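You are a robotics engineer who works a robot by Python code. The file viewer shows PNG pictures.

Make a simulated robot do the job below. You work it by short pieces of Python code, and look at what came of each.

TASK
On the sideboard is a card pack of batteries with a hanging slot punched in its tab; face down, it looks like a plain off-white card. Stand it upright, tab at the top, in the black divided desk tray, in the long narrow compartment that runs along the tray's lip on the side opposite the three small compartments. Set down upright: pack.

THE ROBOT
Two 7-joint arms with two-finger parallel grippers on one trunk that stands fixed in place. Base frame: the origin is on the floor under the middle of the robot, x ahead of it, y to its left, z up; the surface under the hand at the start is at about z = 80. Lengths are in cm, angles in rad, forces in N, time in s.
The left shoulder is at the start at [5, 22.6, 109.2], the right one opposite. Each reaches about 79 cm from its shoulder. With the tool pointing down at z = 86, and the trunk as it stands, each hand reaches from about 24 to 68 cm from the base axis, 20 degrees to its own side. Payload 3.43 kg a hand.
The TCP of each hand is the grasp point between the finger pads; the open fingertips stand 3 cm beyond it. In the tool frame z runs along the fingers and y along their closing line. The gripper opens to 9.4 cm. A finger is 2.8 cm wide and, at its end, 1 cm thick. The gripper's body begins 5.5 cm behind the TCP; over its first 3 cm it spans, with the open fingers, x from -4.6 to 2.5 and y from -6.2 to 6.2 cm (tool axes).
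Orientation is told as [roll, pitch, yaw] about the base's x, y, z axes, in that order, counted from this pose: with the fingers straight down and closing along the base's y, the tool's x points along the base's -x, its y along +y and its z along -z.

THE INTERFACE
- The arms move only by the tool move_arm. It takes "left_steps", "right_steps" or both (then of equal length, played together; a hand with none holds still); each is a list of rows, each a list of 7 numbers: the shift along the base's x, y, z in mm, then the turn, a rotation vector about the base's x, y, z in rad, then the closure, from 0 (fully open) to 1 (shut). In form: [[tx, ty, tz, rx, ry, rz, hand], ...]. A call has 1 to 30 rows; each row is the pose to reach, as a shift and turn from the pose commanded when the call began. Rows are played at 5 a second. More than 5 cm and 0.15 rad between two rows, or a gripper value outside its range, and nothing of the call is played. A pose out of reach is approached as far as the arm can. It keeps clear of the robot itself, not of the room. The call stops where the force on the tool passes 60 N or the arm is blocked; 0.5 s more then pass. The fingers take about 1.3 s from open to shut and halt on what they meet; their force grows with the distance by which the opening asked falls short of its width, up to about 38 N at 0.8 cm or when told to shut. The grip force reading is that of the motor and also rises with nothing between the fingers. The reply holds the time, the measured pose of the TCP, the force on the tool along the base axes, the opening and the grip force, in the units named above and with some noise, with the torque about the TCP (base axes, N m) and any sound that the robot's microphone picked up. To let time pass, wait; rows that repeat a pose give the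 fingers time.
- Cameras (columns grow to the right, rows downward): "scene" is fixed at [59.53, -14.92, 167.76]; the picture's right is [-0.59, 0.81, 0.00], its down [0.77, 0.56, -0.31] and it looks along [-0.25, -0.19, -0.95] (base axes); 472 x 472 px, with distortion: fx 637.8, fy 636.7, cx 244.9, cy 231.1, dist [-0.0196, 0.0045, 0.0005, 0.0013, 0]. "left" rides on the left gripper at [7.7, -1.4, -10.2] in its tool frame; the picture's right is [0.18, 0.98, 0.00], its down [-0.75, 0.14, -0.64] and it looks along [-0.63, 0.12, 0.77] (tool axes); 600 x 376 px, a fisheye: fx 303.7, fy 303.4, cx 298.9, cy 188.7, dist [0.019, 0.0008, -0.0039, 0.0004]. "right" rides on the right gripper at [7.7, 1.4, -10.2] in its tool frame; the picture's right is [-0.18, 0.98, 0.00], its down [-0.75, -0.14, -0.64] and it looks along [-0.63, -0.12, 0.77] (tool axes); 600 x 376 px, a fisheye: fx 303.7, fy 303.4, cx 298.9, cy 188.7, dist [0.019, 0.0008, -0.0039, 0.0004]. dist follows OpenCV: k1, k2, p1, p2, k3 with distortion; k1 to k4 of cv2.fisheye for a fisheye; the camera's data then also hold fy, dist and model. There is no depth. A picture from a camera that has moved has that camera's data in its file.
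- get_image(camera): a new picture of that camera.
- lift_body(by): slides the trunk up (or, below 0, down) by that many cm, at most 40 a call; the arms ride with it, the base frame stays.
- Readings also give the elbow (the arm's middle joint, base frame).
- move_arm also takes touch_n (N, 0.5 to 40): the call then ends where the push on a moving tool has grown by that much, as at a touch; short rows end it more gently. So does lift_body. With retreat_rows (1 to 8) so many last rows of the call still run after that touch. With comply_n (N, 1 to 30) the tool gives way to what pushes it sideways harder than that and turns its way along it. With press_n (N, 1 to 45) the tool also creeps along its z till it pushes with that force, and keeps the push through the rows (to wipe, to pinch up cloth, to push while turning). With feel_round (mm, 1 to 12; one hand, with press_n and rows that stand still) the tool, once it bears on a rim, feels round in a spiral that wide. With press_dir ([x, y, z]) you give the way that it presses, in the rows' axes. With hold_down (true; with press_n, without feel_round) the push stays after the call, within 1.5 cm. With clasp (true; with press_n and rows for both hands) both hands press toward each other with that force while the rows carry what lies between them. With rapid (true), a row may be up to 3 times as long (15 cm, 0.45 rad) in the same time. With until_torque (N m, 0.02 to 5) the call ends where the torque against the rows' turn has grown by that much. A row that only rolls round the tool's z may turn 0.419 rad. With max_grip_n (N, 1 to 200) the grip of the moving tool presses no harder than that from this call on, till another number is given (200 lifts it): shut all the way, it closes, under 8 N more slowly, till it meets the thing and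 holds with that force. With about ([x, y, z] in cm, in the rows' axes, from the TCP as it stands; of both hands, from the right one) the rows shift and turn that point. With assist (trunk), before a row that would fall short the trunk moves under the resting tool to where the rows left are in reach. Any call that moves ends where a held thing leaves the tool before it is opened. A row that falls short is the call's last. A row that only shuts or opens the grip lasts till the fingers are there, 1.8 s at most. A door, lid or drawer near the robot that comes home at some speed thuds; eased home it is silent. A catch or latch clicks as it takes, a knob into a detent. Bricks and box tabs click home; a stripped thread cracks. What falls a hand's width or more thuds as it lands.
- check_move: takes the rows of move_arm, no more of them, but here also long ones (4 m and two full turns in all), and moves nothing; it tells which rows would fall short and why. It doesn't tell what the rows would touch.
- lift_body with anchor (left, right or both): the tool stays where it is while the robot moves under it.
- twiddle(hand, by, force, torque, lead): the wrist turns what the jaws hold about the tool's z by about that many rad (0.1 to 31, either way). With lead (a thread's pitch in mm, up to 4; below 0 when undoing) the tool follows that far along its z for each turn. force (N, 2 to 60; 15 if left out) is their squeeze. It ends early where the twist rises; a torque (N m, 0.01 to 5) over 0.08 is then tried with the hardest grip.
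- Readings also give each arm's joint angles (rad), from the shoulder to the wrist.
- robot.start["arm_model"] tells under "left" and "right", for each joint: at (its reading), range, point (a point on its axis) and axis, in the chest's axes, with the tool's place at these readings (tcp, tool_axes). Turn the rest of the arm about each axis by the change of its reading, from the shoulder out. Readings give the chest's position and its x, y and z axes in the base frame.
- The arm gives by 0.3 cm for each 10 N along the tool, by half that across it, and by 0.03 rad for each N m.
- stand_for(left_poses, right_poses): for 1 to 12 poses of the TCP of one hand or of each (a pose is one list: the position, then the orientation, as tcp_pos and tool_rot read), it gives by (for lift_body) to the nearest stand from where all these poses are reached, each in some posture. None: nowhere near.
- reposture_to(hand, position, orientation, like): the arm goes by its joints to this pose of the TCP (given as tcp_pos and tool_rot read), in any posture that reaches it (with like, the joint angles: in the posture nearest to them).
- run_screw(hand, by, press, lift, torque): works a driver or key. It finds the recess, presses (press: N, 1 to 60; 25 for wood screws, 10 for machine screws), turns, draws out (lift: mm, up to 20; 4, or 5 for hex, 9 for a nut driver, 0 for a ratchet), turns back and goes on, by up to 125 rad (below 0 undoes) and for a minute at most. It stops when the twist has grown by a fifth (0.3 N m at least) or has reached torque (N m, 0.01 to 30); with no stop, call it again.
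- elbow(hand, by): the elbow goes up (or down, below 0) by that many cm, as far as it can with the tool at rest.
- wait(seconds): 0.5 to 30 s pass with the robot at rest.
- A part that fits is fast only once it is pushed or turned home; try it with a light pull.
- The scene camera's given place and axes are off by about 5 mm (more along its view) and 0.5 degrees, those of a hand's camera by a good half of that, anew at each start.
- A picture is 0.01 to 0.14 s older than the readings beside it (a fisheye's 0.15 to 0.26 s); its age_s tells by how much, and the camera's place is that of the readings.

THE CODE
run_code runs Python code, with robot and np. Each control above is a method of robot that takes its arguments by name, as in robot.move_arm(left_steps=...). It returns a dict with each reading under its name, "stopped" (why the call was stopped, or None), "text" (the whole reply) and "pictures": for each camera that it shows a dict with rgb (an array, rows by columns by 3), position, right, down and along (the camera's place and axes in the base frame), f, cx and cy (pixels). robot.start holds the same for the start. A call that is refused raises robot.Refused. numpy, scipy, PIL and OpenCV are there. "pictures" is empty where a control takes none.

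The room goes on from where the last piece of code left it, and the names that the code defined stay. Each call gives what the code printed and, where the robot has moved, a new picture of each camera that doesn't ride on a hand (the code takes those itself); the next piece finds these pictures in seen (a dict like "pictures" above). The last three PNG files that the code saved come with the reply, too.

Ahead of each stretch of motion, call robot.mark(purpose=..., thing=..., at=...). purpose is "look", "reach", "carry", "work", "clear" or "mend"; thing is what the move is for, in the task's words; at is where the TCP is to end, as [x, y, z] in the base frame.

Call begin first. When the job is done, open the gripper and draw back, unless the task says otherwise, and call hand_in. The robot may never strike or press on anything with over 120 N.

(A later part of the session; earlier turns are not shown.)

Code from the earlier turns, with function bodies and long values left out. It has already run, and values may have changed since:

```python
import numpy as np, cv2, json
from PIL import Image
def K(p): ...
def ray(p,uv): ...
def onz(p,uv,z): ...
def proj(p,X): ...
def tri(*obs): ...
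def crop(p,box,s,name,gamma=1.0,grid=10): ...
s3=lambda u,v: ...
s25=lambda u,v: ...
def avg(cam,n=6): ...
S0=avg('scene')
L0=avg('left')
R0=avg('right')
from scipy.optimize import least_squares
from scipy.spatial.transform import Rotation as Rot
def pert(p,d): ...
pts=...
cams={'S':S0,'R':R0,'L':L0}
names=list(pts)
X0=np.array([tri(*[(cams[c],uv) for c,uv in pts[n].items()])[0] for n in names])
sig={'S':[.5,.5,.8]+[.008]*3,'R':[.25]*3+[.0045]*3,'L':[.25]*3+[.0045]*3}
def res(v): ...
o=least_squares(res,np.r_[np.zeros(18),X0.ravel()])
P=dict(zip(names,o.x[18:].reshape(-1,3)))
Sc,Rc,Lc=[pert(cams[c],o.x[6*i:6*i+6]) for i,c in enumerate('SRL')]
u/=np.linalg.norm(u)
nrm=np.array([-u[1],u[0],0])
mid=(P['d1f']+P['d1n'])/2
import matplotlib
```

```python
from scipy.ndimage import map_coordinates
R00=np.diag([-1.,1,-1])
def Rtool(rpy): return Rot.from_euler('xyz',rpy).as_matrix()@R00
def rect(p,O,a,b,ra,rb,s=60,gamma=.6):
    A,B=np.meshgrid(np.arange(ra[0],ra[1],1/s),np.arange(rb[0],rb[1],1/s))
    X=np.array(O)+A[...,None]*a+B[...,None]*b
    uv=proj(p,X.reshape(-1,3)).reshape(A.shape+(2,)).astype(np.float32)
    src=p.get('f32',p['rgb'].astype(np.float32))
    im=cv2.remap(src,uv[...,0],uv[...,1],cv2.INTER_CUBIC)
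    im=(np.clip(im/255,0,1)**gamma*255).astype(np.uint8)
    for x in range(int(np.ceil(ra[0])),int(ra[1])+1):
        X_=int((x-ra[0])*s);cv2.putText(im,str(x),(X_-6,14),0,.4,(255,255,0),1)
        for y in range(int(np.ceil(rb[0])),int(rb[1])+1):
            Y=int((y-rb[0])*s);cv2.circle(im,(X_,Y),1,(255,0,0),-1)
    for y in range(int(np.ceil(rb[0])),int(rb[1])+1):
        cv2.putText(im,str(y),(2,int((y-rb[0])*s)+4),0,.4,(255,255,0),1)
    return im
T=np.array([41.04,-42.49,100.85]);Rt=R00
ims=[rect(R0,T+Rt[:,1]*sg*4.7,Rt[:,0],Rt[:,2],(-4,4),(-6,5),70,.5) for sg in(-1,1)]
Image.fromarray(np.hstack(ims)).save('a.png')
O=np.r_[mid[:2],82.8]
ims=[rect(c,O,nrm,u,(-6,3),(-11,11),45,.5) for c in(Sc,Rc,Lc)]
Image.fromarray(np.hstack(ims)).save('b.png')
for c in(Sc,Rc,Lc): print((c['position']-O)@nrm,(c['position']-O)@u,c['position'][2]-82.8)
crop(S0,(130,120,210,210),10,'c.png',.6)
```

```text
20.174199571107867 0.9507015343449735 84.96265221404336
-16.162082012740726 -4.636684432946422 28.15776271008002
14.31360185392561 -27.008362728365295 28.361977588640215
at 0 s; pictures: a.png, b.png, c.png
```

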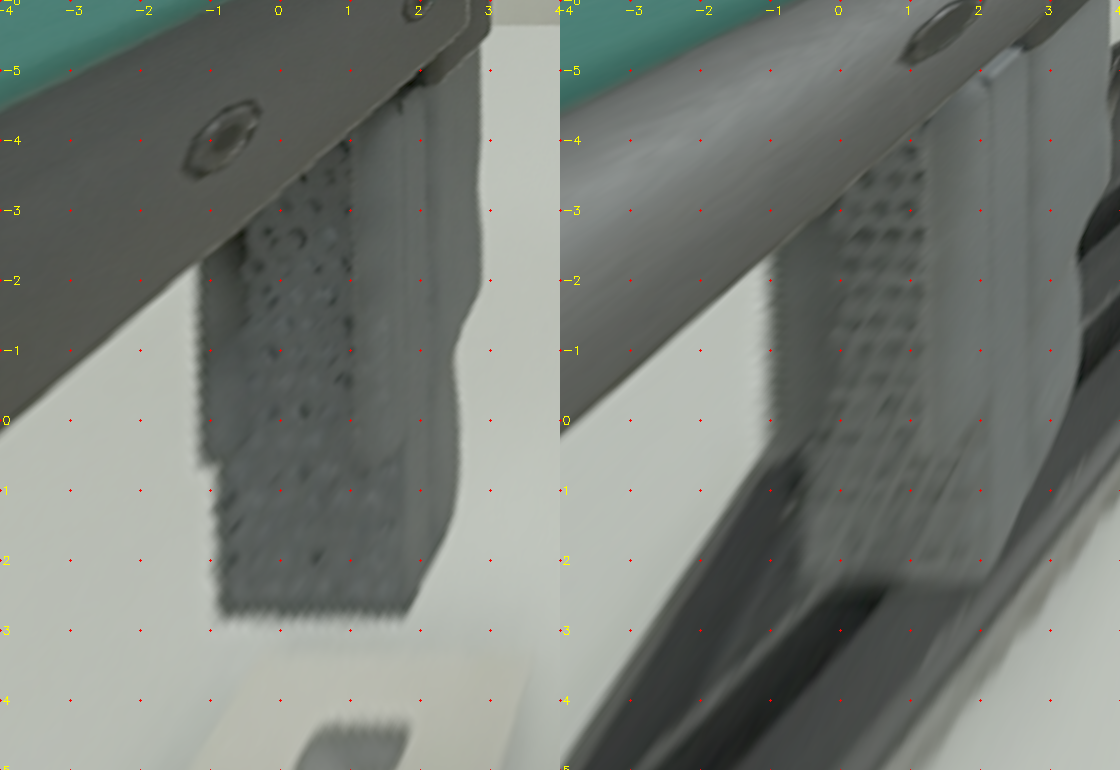

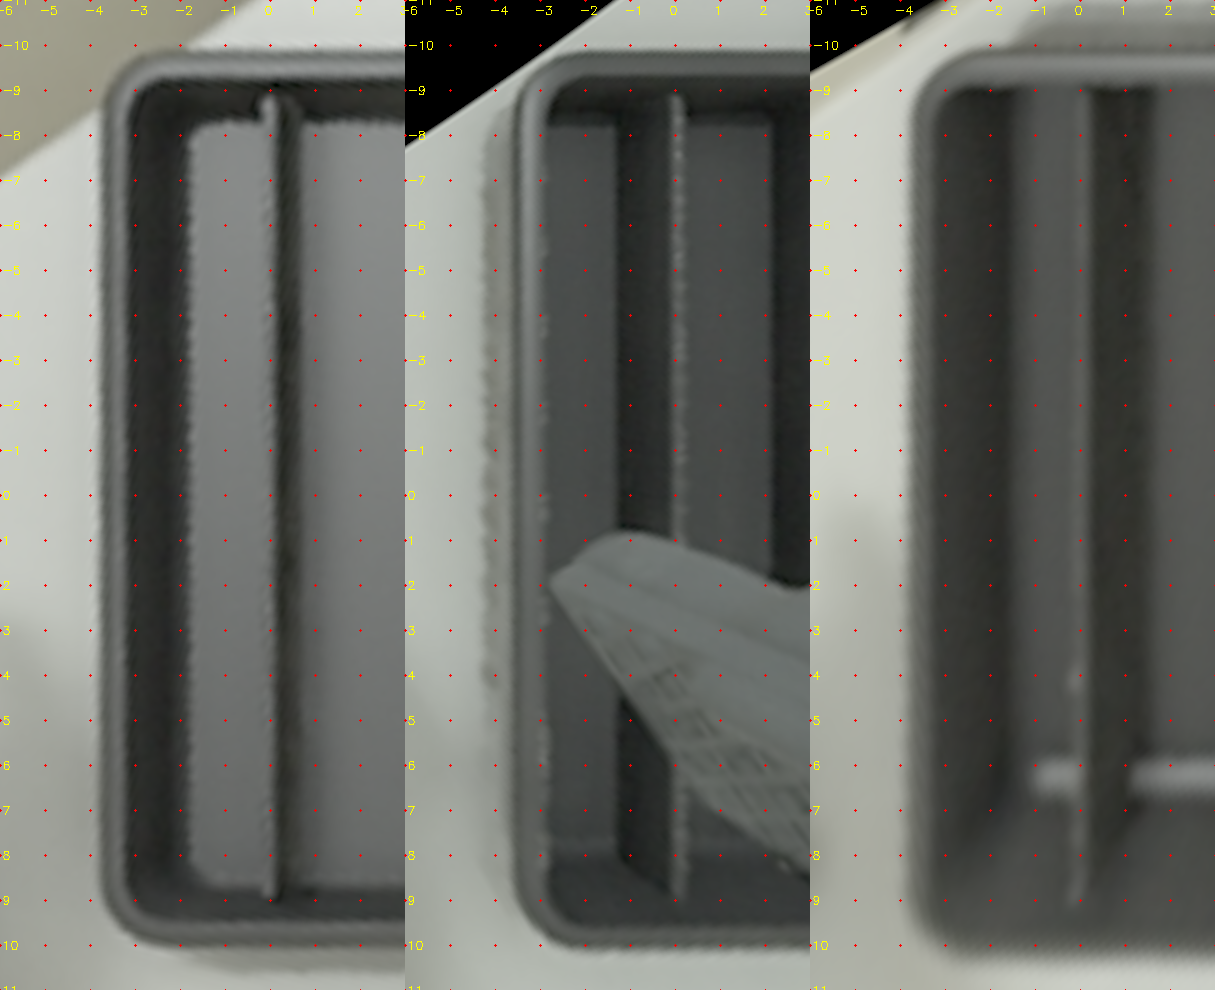

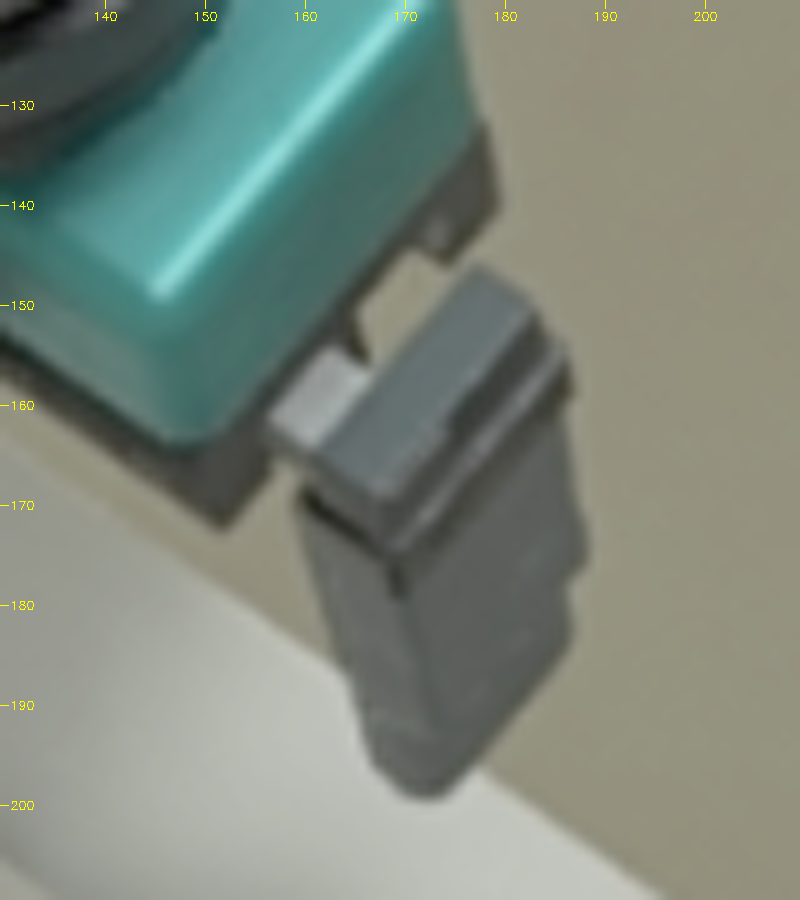

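```python
from scipy.spatial.transform import Slerp
th=np.radians(45)
def Rgrasp(th,yaw=0):
    x=np.array([0,np.cos(th),np.sin(th)]);z=np.array([0,np.sin(th),-np.cos(th)])
    return Rot.from_euler('z',yaw).as_matrix()@np.c_[x,np.cross(z,x),z]
Rg=Rgrasp(th)
ang=np.arctan2(u[1],u[0])
Rp=Rot.from_euler('z',ang+np.pi).as_matrix()@Rot.from_euler('x',-np.pi/2).as_matrix()@Rg
print(Rg,Rp,Rot.from_matrix(Rp@Rg.T).as_rotvec())
cmdP=np.array([41.02,-42.49,100.83]);cmdR=R00.copy()
def row(p,Rm,h): return list((np.array(p)-cmdP)*10)+list(Rot.from_matrix(Rm@cmdR.T).as_rotvec())+[h]
def sl(A,B,t): return Rot.from_rotvec(t*Rot.from_matrix(B@A.T).as_rotvec()).as_matrix()@A
pre=np.array([46.65,-51.2,87.8]);g=np.array([46.65,-49.7,83.5])
pl=np.r_[(mid-3.3*nrm)[:2],88.0]
rows=[row(pre,Rg,0),row(g,Rg,0),row(g+[0,0,6],Rg,0)]+[row((g+[0,0,10])*(1-t)+(pl+[0,0,6])*t,sl(Rg,Rp,t),0) for t in(.25,.5,.75,1)]+[row(pl,Rp,0)]
r=robot.check_move(right_steps=rows);print(r['text'])
for t in np.linspace(0,1,6): 
    M=sl(Rg,Rp,t);print(t,M[:,2],M@Rg.T@[0,-1,0],M@Rg.T@[0,0,-1])
```

```text
[[ 0.    1.    0.  ]
 [ 0.71  0.    0.71]
 [ 0.71  0.   -0.71]] [[-0.41 -0.81  0.41]
 [-0.58  0.58  0.58]
 [-0.71  0.   -0.71]] [-0.6  -1.87  1.87]
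right hand would fall short: row 1, 2, 3, 4 (row 1: joint 1, 5 at its end (1 is at the shoulder); short by 3.9 cm and 0.384 rad; another posture of the arm reaches the last pose; with assist the robot looks for a place from which the rows are in reach)
0.0 [ 0.    0.71 -0.71] [ 0. -1. -0.] [ 0. -0. -1.]
0.2 [ 0.03  0.62 -0.78] [ 0.33 -0.93  0.18] [ 0.38 -0.05 -0.93]
0.4 [ 0.11  0.55 -0.83] [ 0.53 -0.72  0.45] [ 0.69  0.06 -0.72]
0.6000000000000001 [ 0.23  0.51 -0.83] [ 0.53 -0.45  0.72] [ 0.85  0.28 -0.45]
0.8 [ 0.34  0.52 -0.78] [ 0.33 -0.18  0.93] [ 0.81  0.56 -0.18]
1.0 [ 0.41  0.58 -0.71] [0. 0. 1.] [ 0.58  0.81 -0.  ]
at 0 s; pictures: scene
```

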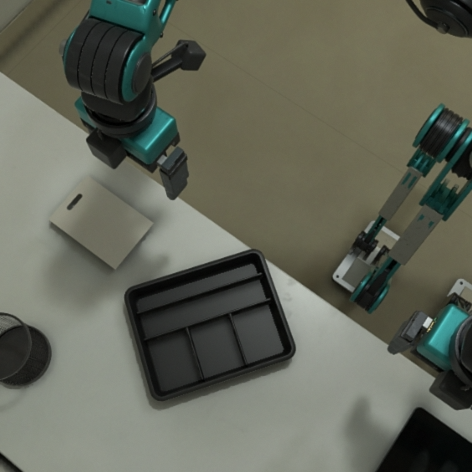

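```python
AM=robot.start['arm_model']
def fk(q,hand='right',chest=np.array([0,0,109.19])):
    m=AM[hand];Rm=np.eye(3);t=np.zeros(3);js=[]
    for i in range(7):
        a=np.array(m['axis'][i]);p=np.array(m['point'][i]);js.append(Rm@p+t+chest)
        Ri=Rot.from_rotvec(a/np.linalg.norm(a)*(q[i]-m['at'][i])).as_matrix()
        t=Rm@(p-Ri@p)+t;Rm=Rm@Ri
    return Rm@np.array(m['tcp'])+t+chest,Rm@np.array(m['tool_axes']).T,js
def ik(p,Rm,q0,hand='right',dz=0,w=.02,mg=0.0):
    rg=np.array(AM[hand]['range']);ch=np.array([0,0,109.19+dz])
    def f(q):
        a,b,_=fk(q,hand,ch);return np.r_[(a-p),20*Rot.from_matrix(b@Rm.T).as_rotvec(),w*(q-q0)]
    o=least_squares(f,np.clip(q0,rg[:,0]+mg+1e-3,rg[:,1]-mg-1e-3),bounds=(rg[:,0]+mg,rg[:,1]-mg))
    return o.x,np.linalg.norm(o.fun[:6]),fk(o.x,hand,ch)[2][3]
q0=np.array(AM['right']['at'])
for deg in(25,30,35,45):
    for dz in(-11,-6,0,8):
        print(deg,dz,ik(g,Rgrasp(np.radians(deg)),q0+[0,0,0,0,0,0,1.5],dz=dz,mg=.05))
print('flip')
for q7 in (-1.3,):
    print(ik(g,Rg,np.array([-.3,1.7,.3,1.2,-.3,1.5,q7]),mg=.1))
print('place',ik(pl,Rp,q0,mg=.1),ik(pl,Rp,np.array([-.3,1.7,.3,1.2,-.3,1.5,2.5]),mg=.1),ik(pl,Rp,np.array([-.3,1.7,.3,1.2,-.3,1.5,-2.9]),mg=.1))
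def rpy(Rm): return Rot.from_matrix(Rm@R00.T).as_euler('xyz')
print(robot.stand_for(right_poses=[list(g)+list(rpy(Rg)),list(pl)+list(rpy(Rp))])['text'])
```

```text
25 -11 (array([-0.98,  2.09,  0.58,  0.98,  2.49, -1.5 ,  1.25]), np.float64(7.532210333532479e-05), array([ 19.16, -48.44, 105.75]))
25 -6 (array([-1.1 ,  2.08,  0.59,  0.98,  2.52, -1.4 ,  1.19]), np.float64(8.035882313989391e-05), array([ 19.91, -48.49, 108.9 ]))
25 0 (array([-1.1 ,  2.19,  0.26,  1.04,  2.81, -1.17,  1.03]), np.float64(0.9860705649239596), array([ 21.94, -47.04, 115.6 ]))
25 8 (array([-1.1 ,  2.16,  0.16,  1.24,  2.81, -0.85,  1.01]), np.float64(4.6850470963189785), array([ 21.29, -47.57, 123.22]))
30 -11 (array([-1.04,  2.09,  0.62,  0.91,  2.57, -1.55,  1.19]), np.float64(8.988145434250385e-05), array([ 19.71, -48.36, 104.9 ]))
30 -6 (array([-1.1 ,  2.15,  0.42,  0.9 ,  2.77, -1.43,  1.07]), np.float64(0.0001810845031304549), array([ 21.33, -47.5 , 109.41]))
30 0 (array([-1.1 ,  2.14,  0.3 ,  1.04,  2.81, -1.2 ,  1.02]), np.float64(1.8856499184183706), array([ 20.92, -47.83, 115.11]))
30 8 (array([-1.1 ,  2.12,  0.2 ,  1.23,  2.81, -0.89,  1.  ]), np.float64(5.518987212485404), array([ 20.25, -48.33, 122.71]))
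35 -11 (array([-1.1 ,  2.11,  0.62,  0.82,  2.68, -1.61,  1.13]), np.float64(0.00011947679606849624), array([ 20.49, -48.08, 104.2 ]))
35 -6 (array([-1.1 ,  2.13,  0.43,  0.9 ,  2.81, -1.45,  1.04]), np.float64(0.8087820353072435), array([ 20.75, -47.94, 109.12]))
35 0 (array([-1.1 ,  2.09,  0.34,  1.05,  2.81, -1.23,  1.02]), np.float64(2.8333955746630983), array([ 19.92, -48.55, 114.63]))
35 8 (array([-1.1 ,  2.07,  0.24,  1.23,  2.81, -0.93,  0.99]), np.float64(6.412320395860684), array([ 19.25, -49.  , 122.22]))
45 -11 (array([-1.1 ,  2.07,  0.59,  0.82,  2.81, -1.64,  1.1 ]), np.float64(1.4694545746620065), array([ 19.67, -48.66, 103.75]))
45 -6 (array([-1.1 ,  2.04,  0.51,  0.95,  2.81, -1.47,  1.06]), np.float64(2.8046518957031785), array([ 18.74, -49.27, 108.19]))
45 0 (array([-1.1 ,  2.01,  0.42,  1.08,  2.81, -1.27,  1.02]), np.float64(4.852343992596132), array([ 17.96, -49.74, 113.7 ]))
45 8 (array([-1.1 ,  1.99,  0.3 ,  1.23,  2.81, -1.  ,  0.97]), np.float64(8.342063929440762), array([ 17.33, -50.1 , 121.29]))
flip
(array([-1.05,  2.21,  0.  ,  1.05,  0.14,  1.27, -2.37]), np.float64(4.437943454763127), array([ 21.74, -46.94, 116.44]))
place (array([-0.86,  1.73,  0.53,  1.84,  2.28, -0.64, -1.02]), np.float64(9.292757546953788e-05), array([ 10.6 , -52.39, 111.69])) (array([-0.71,  1.8 ,  0.31,  1.84, -0.72,  0.58,  2.02]), np.float64(3.640446878512941e-05), array([ 11.35, -52.  , 113.69])) (array([-0.68,  2.47, -0.26,  1.84, -2.28, -0.64, -2.37]), np.float64(0.0001333192917374829), array([ 21.14, -41.98, 126.21]))
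by: None
at 0 s; pictures: scene
```

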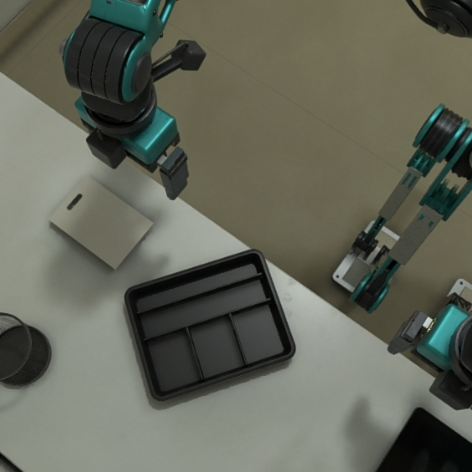

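```python
print('edge',[onz(Sc,uv,80.1) for uv in((0,71),(232,235),(310,289),(380,341))])
print('corner',onz(Rc,s25(34,289),80.1))
def Rplace(Rg): return Rot.from_euler('z',ang+np.pi).as_matrix()@Rot.from_euler('x',-np.pi/2).as_matrix()@Rg
for deg in(20,25,30):
    A=Rgrasp(np.radians(deg));B=Rplace(A)
    rows=[row(pre,A,0),row(g,A,0),row(g+[0,0,4],A,0)]+[row((g+[0,0,8])*(1-t)+(pl+[0,0,6])*t,sl(A,B,t),0) for t in(.25,.5,.75,1)]+[row(pl,B,0)]
    print(deg,robot.check_move(right_steps=rows)['text'])
    print(robot.stand_for(right_poses=[list(pre)+list(rpy(A)),list(g)+list(rpy(A)),list(pl)+list(rpy(B))])['text'])
    for dz in(-10,):
        q=q0+[0,0,0,0,0,0,1.]
        for p_,M in [(pre,A),(g,A),(g+[0,0,4],A)]+[((g+[0,0,8])*(1-t)+(pl+[0,0,6])*t,sl(A,B,t)) for t in(.2,.4,.6,.8,1)]+[(pl,B),(pl-B[:,2]*7,B)]:
            q,e,el=ik(p_,M,q,dz=dz,mg=.05);print('  ',q,round(e,2),el)
```

```text
edge [array([ 36.52, -78.37,  80.1 ]), array([ 36.77, -32.42,  80.1 ]), array([ 36.71, -18.81,  80.1 ]), array([37.08, -6.92, 80.1 ])]
corner [ 37.02 -84.96  80.1 ]
20 every row is in reach
by: 0.0
   [-0.87  2.13  0.5   0.96  2.45 -1.53  1.25] 0.0 [ 19.08 -47.81 108.75]
   [-0.92  2.1   0.49  1.06  2.45 -1.41  1.28] 0.0 [ 19.   -48.25 107.64]
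   [-0.84  2.12  0.49  1.04  2.44 -1.5   1.3 ] 0.0 [ 18.61 -47.97 109.01]
   [-0.53  1.93  0.54  1.42  2.15 -1.35  1.14] 0.0 [ 12.3  -50.7  108.25]
   [-0.41  1.68  0.61  1.7   1.92 -1.2   0.86] 0.0 [  8.34 -52.62 102.73]
   [-0.37  1.49  0.65  1.87  1.86 -1.06  0.42] 0.0 [  6.02 -52.94  97.38]
   [-0.26  1.36  0.54  1.92  2.   -0.96 -0.19] 0.0 [  5.27 -52.5   93.63]
   [ 0.06  1.2   0.29  1.87  2.12 -1.07 -0.79] 0.0 [  7.53 -51.09  88.86]
   [-0.04  1.1   0.28  1.86  2.06 -1.04 -0.91] 0.0 [  6.33 -49.85  85.74]
   [-0.19  1.04  0.6   1.82  2.1  -1.28 -0.93] 0.0 [  3.96 -49.36  84.76]
25 right hand would fall short: row 2 (row 2: joint 1, 5 at its end (1 is at the shoulder); short by 0.6 cm and 0.0 rad; another posture of the arm reaches the last pose; with assist the robot looks for a place from which the rows are in reach)
by: 0.0
   [-0.93  2.13  0.54  0.88  2.53 -1.59  1.2 ] 0.0 [ 19.66 -47.79 107.89]
   [-0.98  2.1   0.53  0.99  2.53 -1.46  1.22] 0.0 [ 19.42 -48.28 106.78]
   [-0.9   2.12  0.53  0.97  2.52 -1.55  1.25] 0.0 [ 19.06 -48.03 108.18]
   [-0.6   1.94  0.59  1.34  2.24 -1.4   1.07] 0.0 [ 13.14 -50.52 108.08]
   [-0.49  1.73  0.66  1.62  2.04 -1.24  0.78] 0.0 [  9.28 -52.35 103.83]
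   [-0.45  1.57  0.69  1.8   1.97 -1.1   0.36] 0.0 [  6.9  -52.95  99.57]
   [-0.41  1.48  0.64  1.88  2.08 -0.97 -0.21] 0.0 [  5.79 -52.92  97.  ]
   [-0.37  1.5   0.51  1.87  2.38 -0.89 -0.93] 0.0 [  6.21 -52.94  97.47]
   [-0.4   1.47  0.37  1.87  2.42 -0.79 -1.1 ] 0.0 [  5.84 -52.87  96.37]
   [-0.49  1.26  0.73  1.83  2.26 -1.12 -0.99] 0.0 [  2.57 -51.92  91.49]
30 right hand would fall short: row 1, 2 (row 1: joint 1, 5 at its end (1 is at the shoulder); short by 0.3 cm and 0.017 rad; another posture of the arm reaches the last pose; with assist the robot looks for a place from which the rows are in reach)
by: 0.0
   [-1.01  2.13  0.58  0.79  2.61 -1.66  1.16] 0.0 [ 20.36 -47.69 106.92]
   [-1.05  2.1   0.57  0.91  2.61 -1.53  1.17] 0.0 [ 19.96 -48.24 105.85]
   [-0.96  2.11  0.57  0.89  2.59 -1.6   1.21] 0.0 [ 19.6  -48.03 107.28]
   [-0.68  1.95  0.64  1.26  2.33 -1.46  1.  ] 0.0 [ 14.09 -50.3  107.87]
   [-0.57  1.78  0.7   1.54  2.14 -1.3   0.71] 0.0 [ 10.39 -52.02 104.7 ]
   [-0.54  1.64  0.75  1.73  2.06 -1.16  0.31] 0.0 [  8.   -52.79 101.33]
   [-0.53  1.55  0.74  1.84  2.12 -1.02 -0.22] 0.0 [  6.71 -52.96  99.19]
   [-0.56  1.56  0.7   1.87  2.33 -0.92 -0.86] 0.0 [  6.77 -52.96  99.14]
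   [-0.64  1.54  0.6   1.88  2.37 -0.8  -1.03] 0.0 [  6.45 -52.97  98.37]
   [-0.63  1.35  0.84  1.84  2.25 -1.12 -0.94] 0.0 [  3.02 -52.53  94.18]
at 0 s; pictures: scene
```

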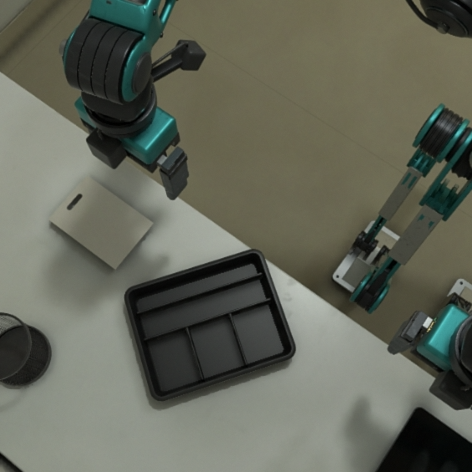

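```python
th=np.radians(25);Rg=Rgrasp(th);Rp=Rplace(Rg)
pre=np.array([46.65,-50.2,87.5]);g=np.array([46.65,-50.2,83.7])
def show(r,hand='right'):
    print('t',r['clock'],'stopped',r['stopped'])
    for k in('tcp_pos','tool_rot','contact_force','torque','opening','gripper_force','joint angles','elbow'): print(' ',k,list(np.atleast_1d(r[hand+'_'+k]).tolist()))
    print('  chest',r['chest position'],[l for l in r['text'].split('\n') if 'sound' in l.lower() or 'hear' in l.lower()])
ease=lambda t:t*t*(3-2*t)
def play(poses,**kw):
    global cmdP,cmdR
    rows=[row(*p) for p in poses]
    r=robot.move_arm(right_steps=rows,**kw)
    if r['stopped'] is None: cmdP=np.array(poses[-1][0],float);cmdR=poses[-1][1]
    else: cmdP=np.array(r['right_tcp_pos'],float);cmdR=Rtool(r['right_tool_rot'])
    show(r);return r
def line(p,Rm,h,n): return [(cmdP+(np.array(p)-cmdP)*ease(t),sl(cmdR,Rm,ease(t)),h) for t in np.arange(1,n+1)/n]
robot.mark(purpose='reach',thing='pack of batteries',at=list(pre))
r=robot.lift_body(by=-7);show(r);print(r['left_tcp_pos'])
cmdP=cmdP-[0,0,7]
poses=line(pre,Rg,0,18)
c=robot.check_move(right_steps=[row(*p) for p in poses]+[row(g,Rg,0)]);print(c['text'])
if 'every row' in c['text']:
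    r=play(poses);print(rpy(Rg))
    R1=avg('right');L1=avg('left')
    Image.fromarray(R1['rgb']).resize((1500,940),Image.LANCZOS).save('r.png')
    Image.fromarray(L1['rgb']).resize((1500,940),Image.LANCZOS).save('l.png')
```

```text
t 1.4 stopped None
  tcp_pos [41.13, -42.35, 93.97]
  tool_rot [-0.002, 0.001, -0.001]
  contact_force [0.7, -0.4, -0.9]
  torque [-0.01, 0.0, -0.02]
  opening [9.39]
  gripper_force [0.1]
  joint angles [-0.377, 2.079, 0.349, 1.695, 2.03, -1.447, 0.278]
  elbow [12.3, -48.77, 115.64]
  chest [0.06, -0.03, 102.21] []
[40.87, -1.61, 94.18]
every row is in reach
t 5.4 stopped None
  tcp_pos [46.74, -50.25, 87.41]
  tool_rot [0.003, 0.433, -1.571]
  contact_force [-0.6, 0.1, -1.3]
  torque [0.0, 0.05, 0.01]
  opening [9.39]
  gripper_force [0.0]
  joint angles [-0.934, 2.14, 0.424, 0.96, 2.608, -1.47, 1.18]
  elbow [19.8, -47.72, 110.64]
  chest [0.06, -0.02, 102.26] []
[ 0.    0.44 -1.57]
right [ 48.09 -47.22  99.96] [0. 0. 0.]
left [ 33.12  -3.17 104.23] [0. 0. 0.]
at 5 s; pictures: scene, r.png, l.png
```

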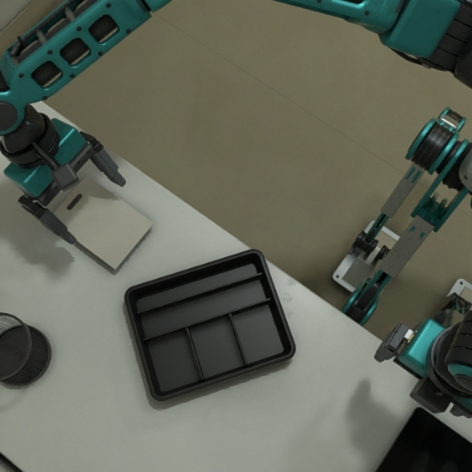

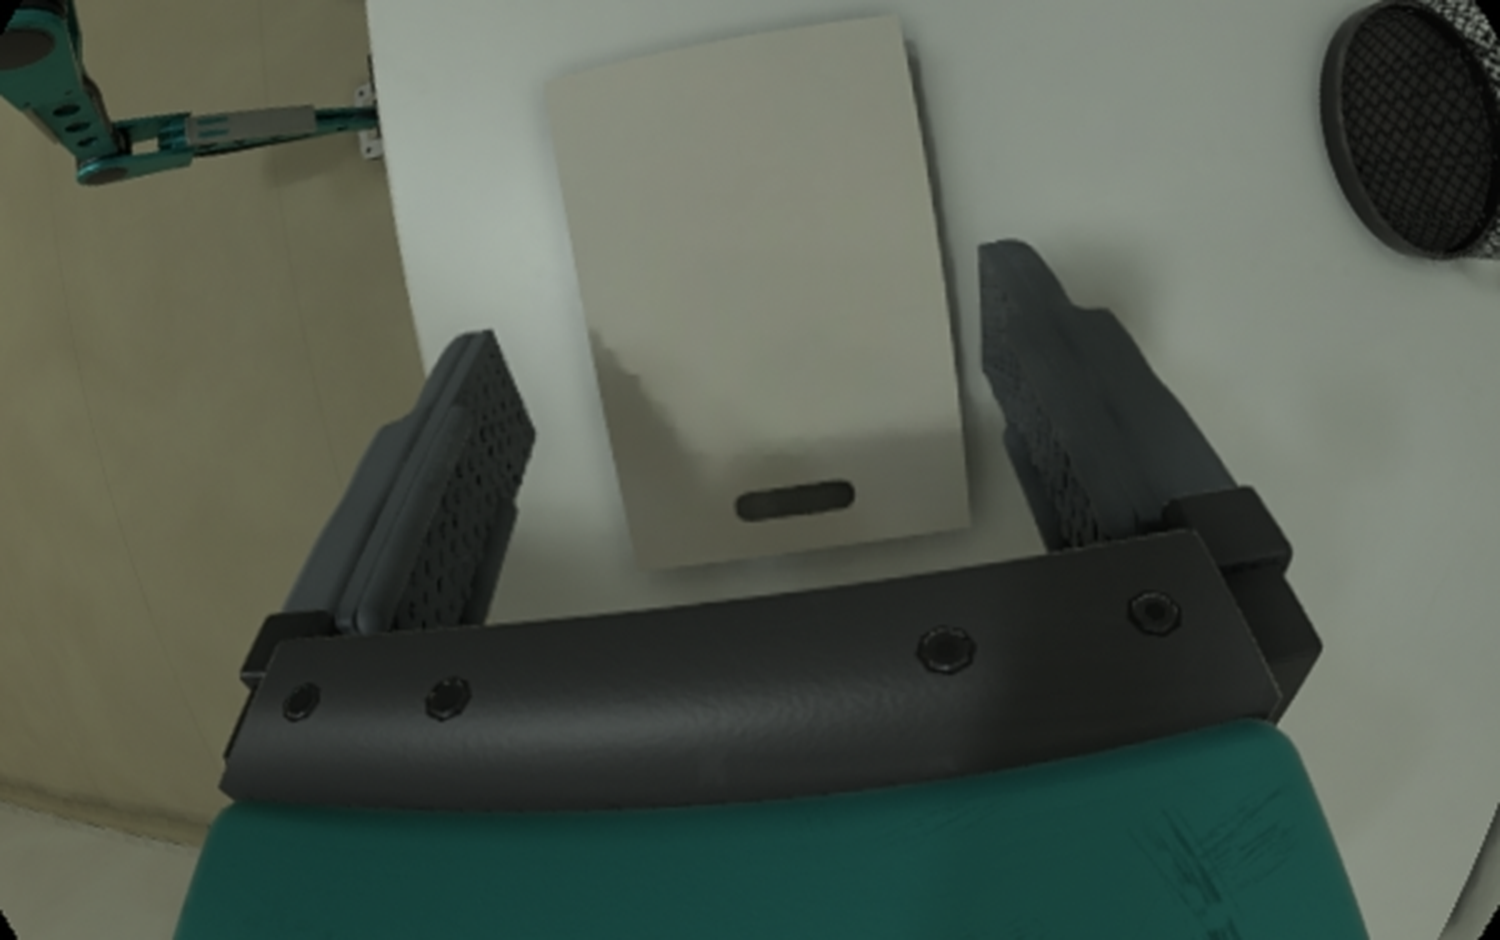

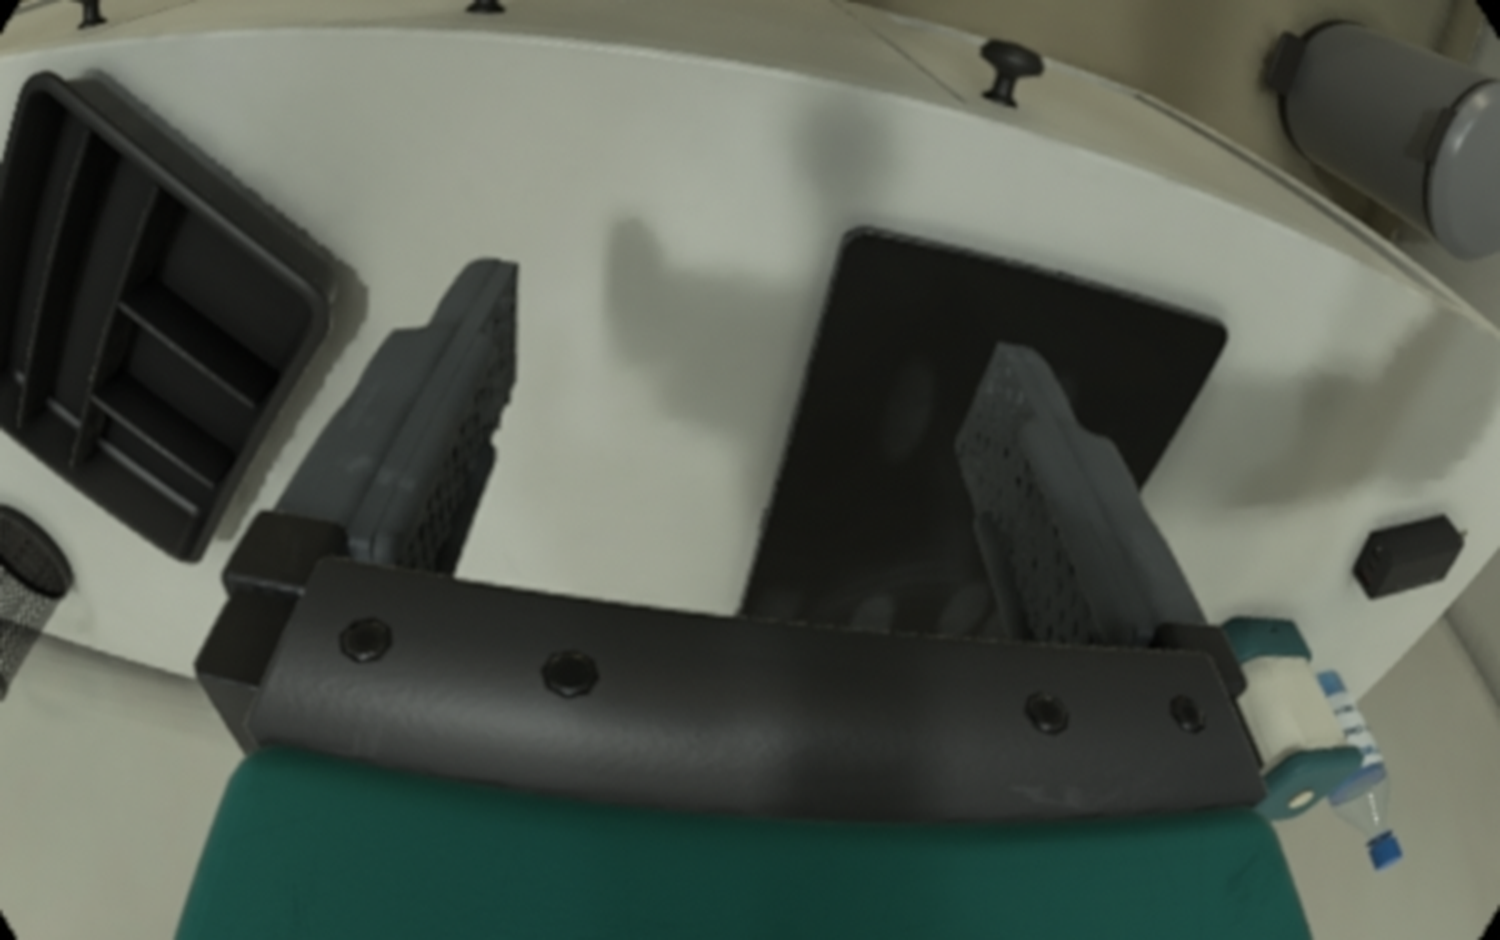

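```python
crop(R1,(180,0,420,240),6,'a.png',.8)
c1={'bf':s25(898,15),'bn':s25(545,82),'tn':s25(639,571),'tf':s25(970,527),'slot':s25(795,501)}
for n in c1: print(n,tri((R0,pts[n]['R']),(R1,c1[n])),onz(R1,c1[n],81.7))
# camera in tool frame
print(Rg.T@(R1['position']-pre),R00.T@(R0['position']-T))
for k in('right','down','along'): print(np.round(Rg.T@R1[k]*1000),np.round(R00.T@R0[k]*1000))
tips={(1.4,-4.7):s25(492,329),(-1.4,-4.7):s25(536,433),(1.4,4.7):s25(978,244),(-1.4,4.7):s25(982,368)}
for k,uv in tips.items():
    X=pre+Rg@[k[0],k[1],3];print(k,proj(R1,X),np.array(uv),Rg.T@(onz(R1,uv,X[2])-pre))
```

```text
bf (array([ 51.05, -41.72,  81.85]), [0.42, 0.42]) [ 51.35 -41.32  81.7 ]
bn (array([ 42.48, -41.7 ,  81.81]), [0.39, 0.39]) [ 42.62 -41.32  81.7 ]
tn (array([ 42.4 , -54.56,  81.28]), [0.21, 0.21]) [ 42.58 -54.17  81.7 ]
tf (array([ 51.48, -54.88,  80.6 ]), [0.24, 0.24]) [ 51.32 -54.21  81.7 ]
slot (array([ 46.85, -53.32,  81.02]), [0.27, 0.27]) [ 46.96 -52.84  81.7 ]
[  7.97   1.44 -10.03] [  7.79   1.63 -10.08]
[-183.  983.   -4.] [-184.  983.    0.]
[-754. -143. -642.] [-754. -141. -642.]
[-631. -115.  767.] [-631. -118.  767.]
(1.4, -4.7) [[203.04 138.96]] [196.5 131.3] [ 1.81 -4.97  3.19]
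(-1.4, -4.7) [[220.74 181.09]] [214.1 172.9] [-0.93 -4.98  3.22]
(1.4, 4.7) [[390.12 107.54]] [390.9  97.3] [1.84 4.81 3.2 ]
(-1.4, 4.7) [[391.01 155.23]] [392.5 146.9] [-1.01  4.83  3.18]
at 5 s; pictures: a.png
```

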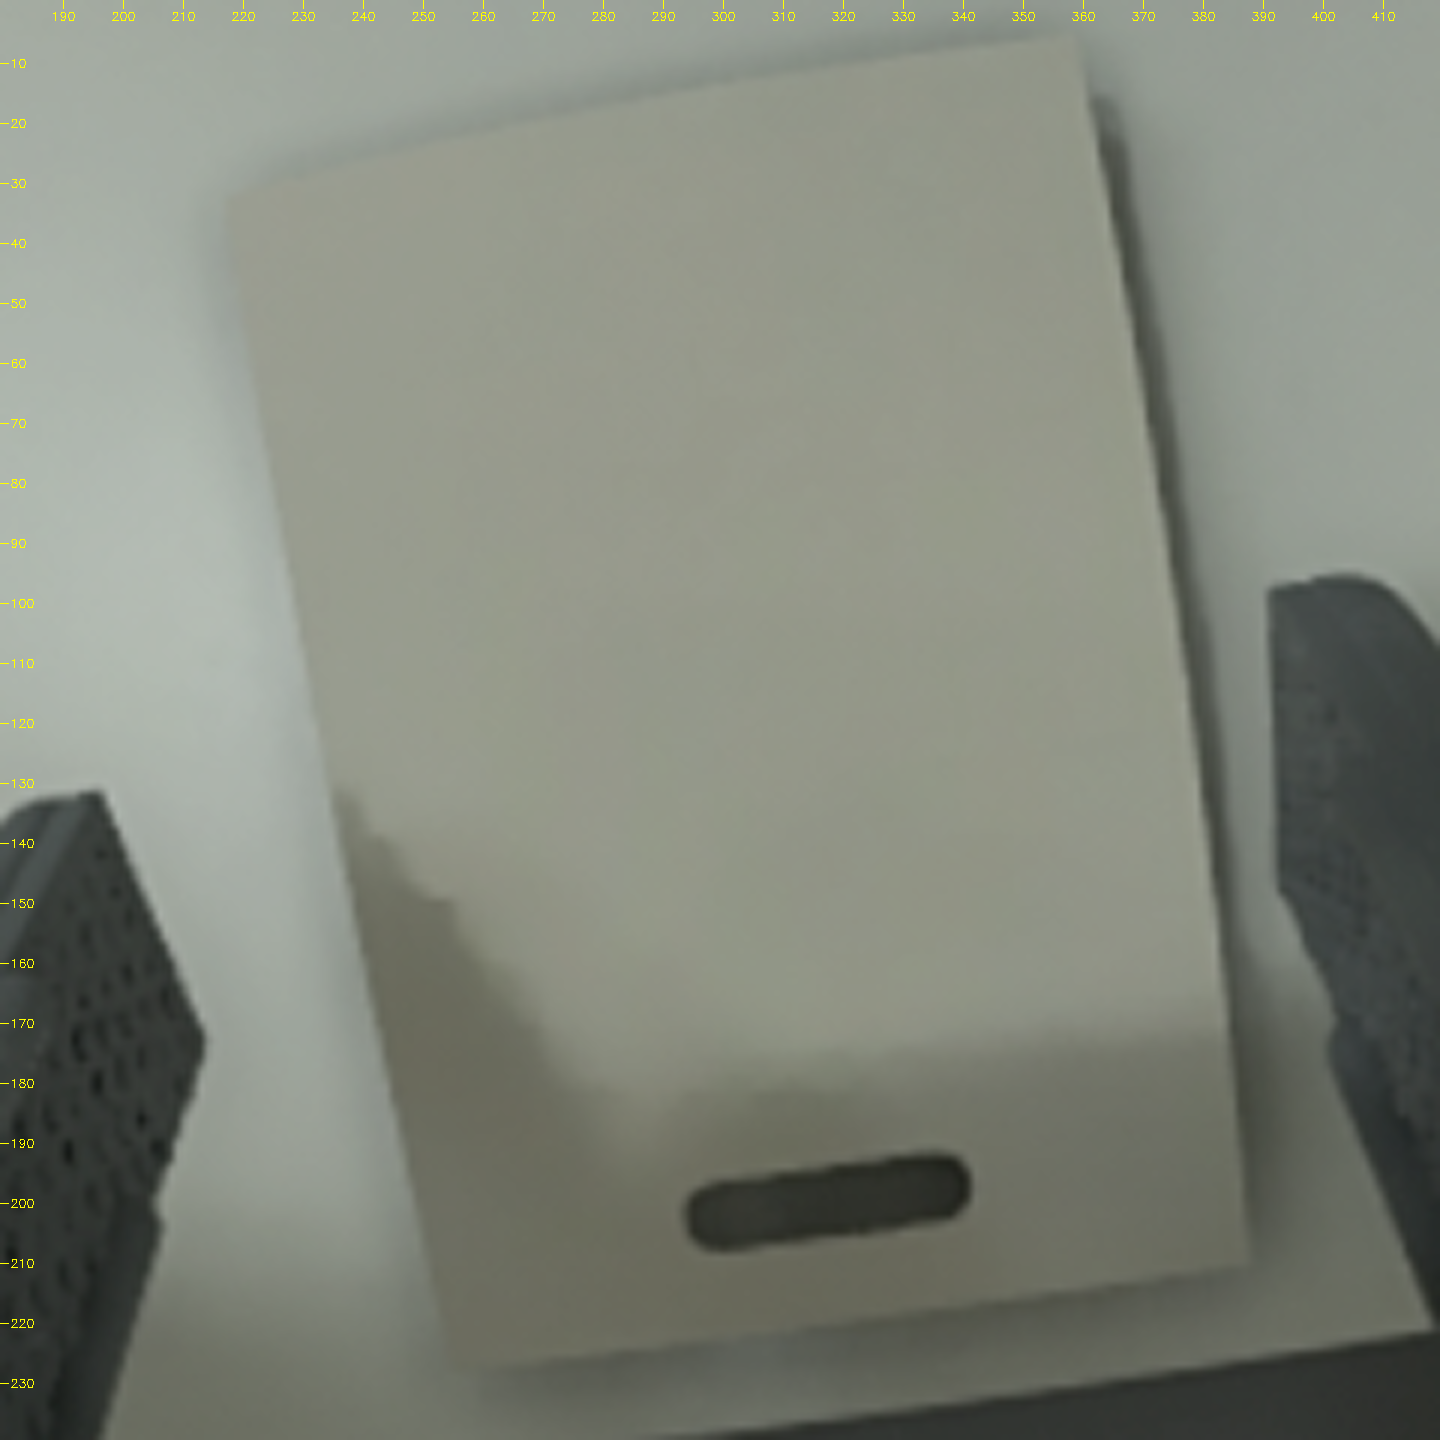

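```python
crop(L1,(0,20,160,235),6,'a.png',.55)
def toolcam(p,Tp,Tr):
    q=dict(p);q['position']=Tr.T@(p['position']-Tp)
    for k in('right','down','along'): q[k]=Tr.T@p[k]
    return q
def basecam(q,Tp,Tr,src=None):
    p=dict(src if src is not None else q);p['position']=Tp+Tr@q['position']
    for k in('right','down','along'): p[k]=Tr@q[k]
    return p
TR0=np.array([41.04,-42.46,100.86]);TL0=np.array([40.93,-1.58,101.15])
Rt0=toolcam(R0,TR0,R00);Lt0=toolcam(L0,TL0,R00)
def toolpose(p,q):
    A=np.c_[p['right'],p['down'],p['along']];B=np.c_[q['right'],q['down'],q['along']]
    Tr=Rot.from_matrix(A@B.T).as_matrix();return p['position']-Tr@q['position'],Tr
print(toolpose(R1,Rt0)[0],toolpose(L1,Lt0)[0])
c1={'bf':(358.7,5.3),'bn':(217.2,32.5),'tn':(255,228.3),'tf':(387.8,210.3),'slot':(317.4,199.8)}
for n in c1: pts[n]['R1']=c1[n]
pts['T1']['L1']=s25(120,301);pts['T2']['L1']=s25(90,394);pts['d2f']['L1']=s25(72,466);pts['d1f']['L1']=s25(19,427)
tipsR={(1,-1):(196.6,131.2),(-1,-1):(214,173),(1,1):(390.6,97.8),(-1,1):(392.4,147)}
tipsL={(1,-1):s25(518,263),(-1,-1):s25(517,383),(1,1):s25(999,341),(-1,1):s25(954,446)}
card=['bf','bn','tn','tf'];others=[n for n in names if n not in card]
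def cardpts(c):
    x,y,z,yaw,w,l,tilt=c;M=Rot.from_euler('xz',[tilt,yaw]).as_matrix()
    return {n:np.array([x,y,z])+M@[a*w/2,b*l/2,0] for n,(a,b) in zip(card,((1,1),(-1,1),(-1,-1),(1,-1)))}
def unpack(v):
    Rq=pert(Rt0,v[6:12]);Lq=pert(Lt0,v[12:18]);cs={'S':pert(S0,v[:6])}
    for i,(n,p,q0_,q) in enumerate((('R',R0,Rt0,Rq),('R1',R1,Rt0,Rq),('L',L0,Lt0,Lq),('L1',L1,Lt0,Lq))):
        a,b=toolpose(p,q0_);cs[n]=pert(basecam(q,a,b,p),v[18+6*i:24+6*i])
    X=cardpts(v[42:49]);X.update(zip(others,v[52:].reshape(-1,3)));return cs,Rq,Lq,X
def res(v):
    cs,Rq,Lq,X=unpack(v)
    r=list(v[:6]/sig['S'])+list(v[6:12]/sig['R'])+list(v[12:18]/sig['L'])+list(v[18:42]/(([.06]*3+[.0015]*3)*4))
    r+=[v[48]/.01]+list((v[49:52]-[1.38,4.72,3])/[.05,.05,.1])
    for n in names:
        for c,uv in pts[n].items(): r+=list((proj(cs[c],X[n])[0]-uv)/.5)
    for q,tp in((Rq,tipsR),(Lq,tipsL)):
        for k,uv in tp.items(): r+=list((proj(q,v[49:52]*[k[0],k[1],1])[0]-uv)/.8)
    return np.array(r)
v0=np.r_[np.zeros(42),46.7,-48.2,81.8,0,8.5,12.3,0,1.4,4.7,3,np.array([P[n] for n in others]).ravel()]
o=least_squares(res,v0);v=o.x
sd=np.sqrt(np.diag(np.linalg.inv(o.jac.T@o.jac)))
print(o.cost,v[:42].reshape(-1,6)*[1,1,1,57,57,57]);print('card',np.round(v[42:49],3).tolist(),sd[42:49],'tips',v[49:52])
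cs,Rq,Lq,X=unpack(v)
for n in X: print(n,X[n])
print('foot',tri((cs['R'],(372,148.5)),(cs['L'],(47,130))), tri((cs['R'],(457,21)),(cs['S'],(258,277))))
print('tcp',toolpose(cs['R1'],Rq)[0])
```

```text
[ 46.53 -50.03  87.54] [40.84 -1.62 94.19]
16.757626926786443 [[-0.46  0.26 -0.39  0.32  0.22  0.04]
 [-0.4  -0.07  0.16 -0.05 -0.3  -0.01]
 [-0.05 -0.02  0.07 -0.1   0.08  0.15]
 [ 0.03  0.03  0.01  0.04 -0.04  0.  ]
 [-0.02 -0.04  0.   -0.02  0.02 -0.  ]
 [ 0.    0.01  0.01 -0.02 -0.01  0.01]
 [-0.01 -0.   -0.01  0.03  0.03 -0.01]]
card [46.925, -48.162, 82.122, -0.002, 8.419, 12.349, -0.003] [0.06 0.07 0.15 0.   0.05 0.07 0.01] tips [1.37 4.75 2.91]
bf [ 51.15 -42.    82.1 ]
bn [ 42.73 -41.98  82.1 ]
tn [ 42.7  -54.33  82.14]
tf [ 51.12 -54.34  82.14]
slot [ 46.91 -53.05  82.15]
d1n [ 39.73 -25.33  82.74]
d1f [ 54.1  -35.53  82.93]
d2n [ 41.94 -22.31  82.81]
d2f [ 56.36 -32.54  82.79]
T1 [ 46.73 -25.58  82.62]
T2 [ 51.62 -29.11  82.72]
foot (array([ 54.31, -35.72,  80.38]), [0.06, 0.06]) (array([ 39.89, -25.61,  80.52]), [0.1, 0.1])
tcp [ 46.51 -50.07  87.54]
at 5 s; pictures: a.png
```

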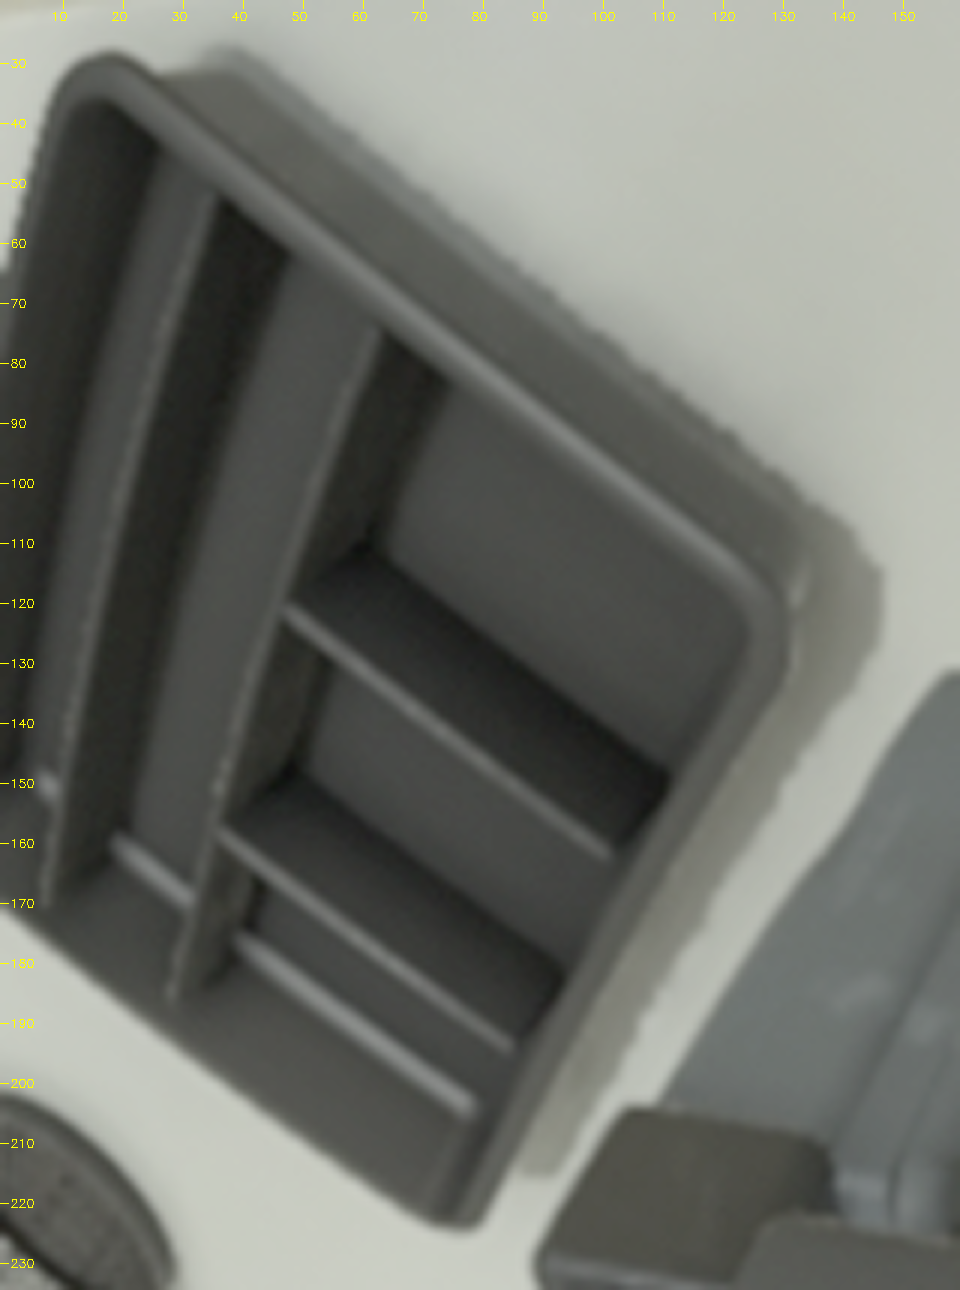

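```python
g=np.array([47.02,-50.1,83.75])
robot.mark(purpose='reach',thing='pack of batteries',at=list(g))
p0=cmdP.copy();poses=[]
for t in np.arange(1,10)/9:
    e=ease(min(1,t*2.5));poses.append((np.r_[p0[:2]+(g-p0)[:2]*e,p0[2]+(g-p0)[2]*ease(t)],Rg,0))
r=play(poses,touch_n=3)
R2=avg('right',3);Image.fromarray(R2['rgb']).resize((1500,940),Image.LANCZOS).save('r.png')
a,b=toolpose(R2,Rt0);print(a);c=basecam(Rq,a,b,R2)
print({n:(proj(c,X[n])[0]+.5)*2.5 for n in card+['slot']})
```

```text
t 7.7 stopped None
  tcp_pos [47.02, -50.11, 83.86]
  tool_rot [0.003, 0.434, -1.568]
  contact_force [-0.6, -0.5, -0.3]
  torque [0.01, 0.0, -0.01]
  opening [9.39]
  gripper_force [0.2]
  joint angles [-1.038, 2.142, 0.449, 0.949, 2.632, -1.401, 1.145]
  elbow [20.89, -47.69, 109.71]
  chest [0.06, -0.03, 102.26] []
right [ 48.54 -47.17  96.27] [0. 0. 0.]
[ 46.96 -49.97  83.85]
{'bf': array([899.27, -37.73]), 'bn': array([462.74,  54.31]), 'tn': array([584.93, 644.87]), 'tf': array([986.39, 595.87]), 'slot': array([770.68, 566.98])}
at 8 s; pictures: scene, r.png
```

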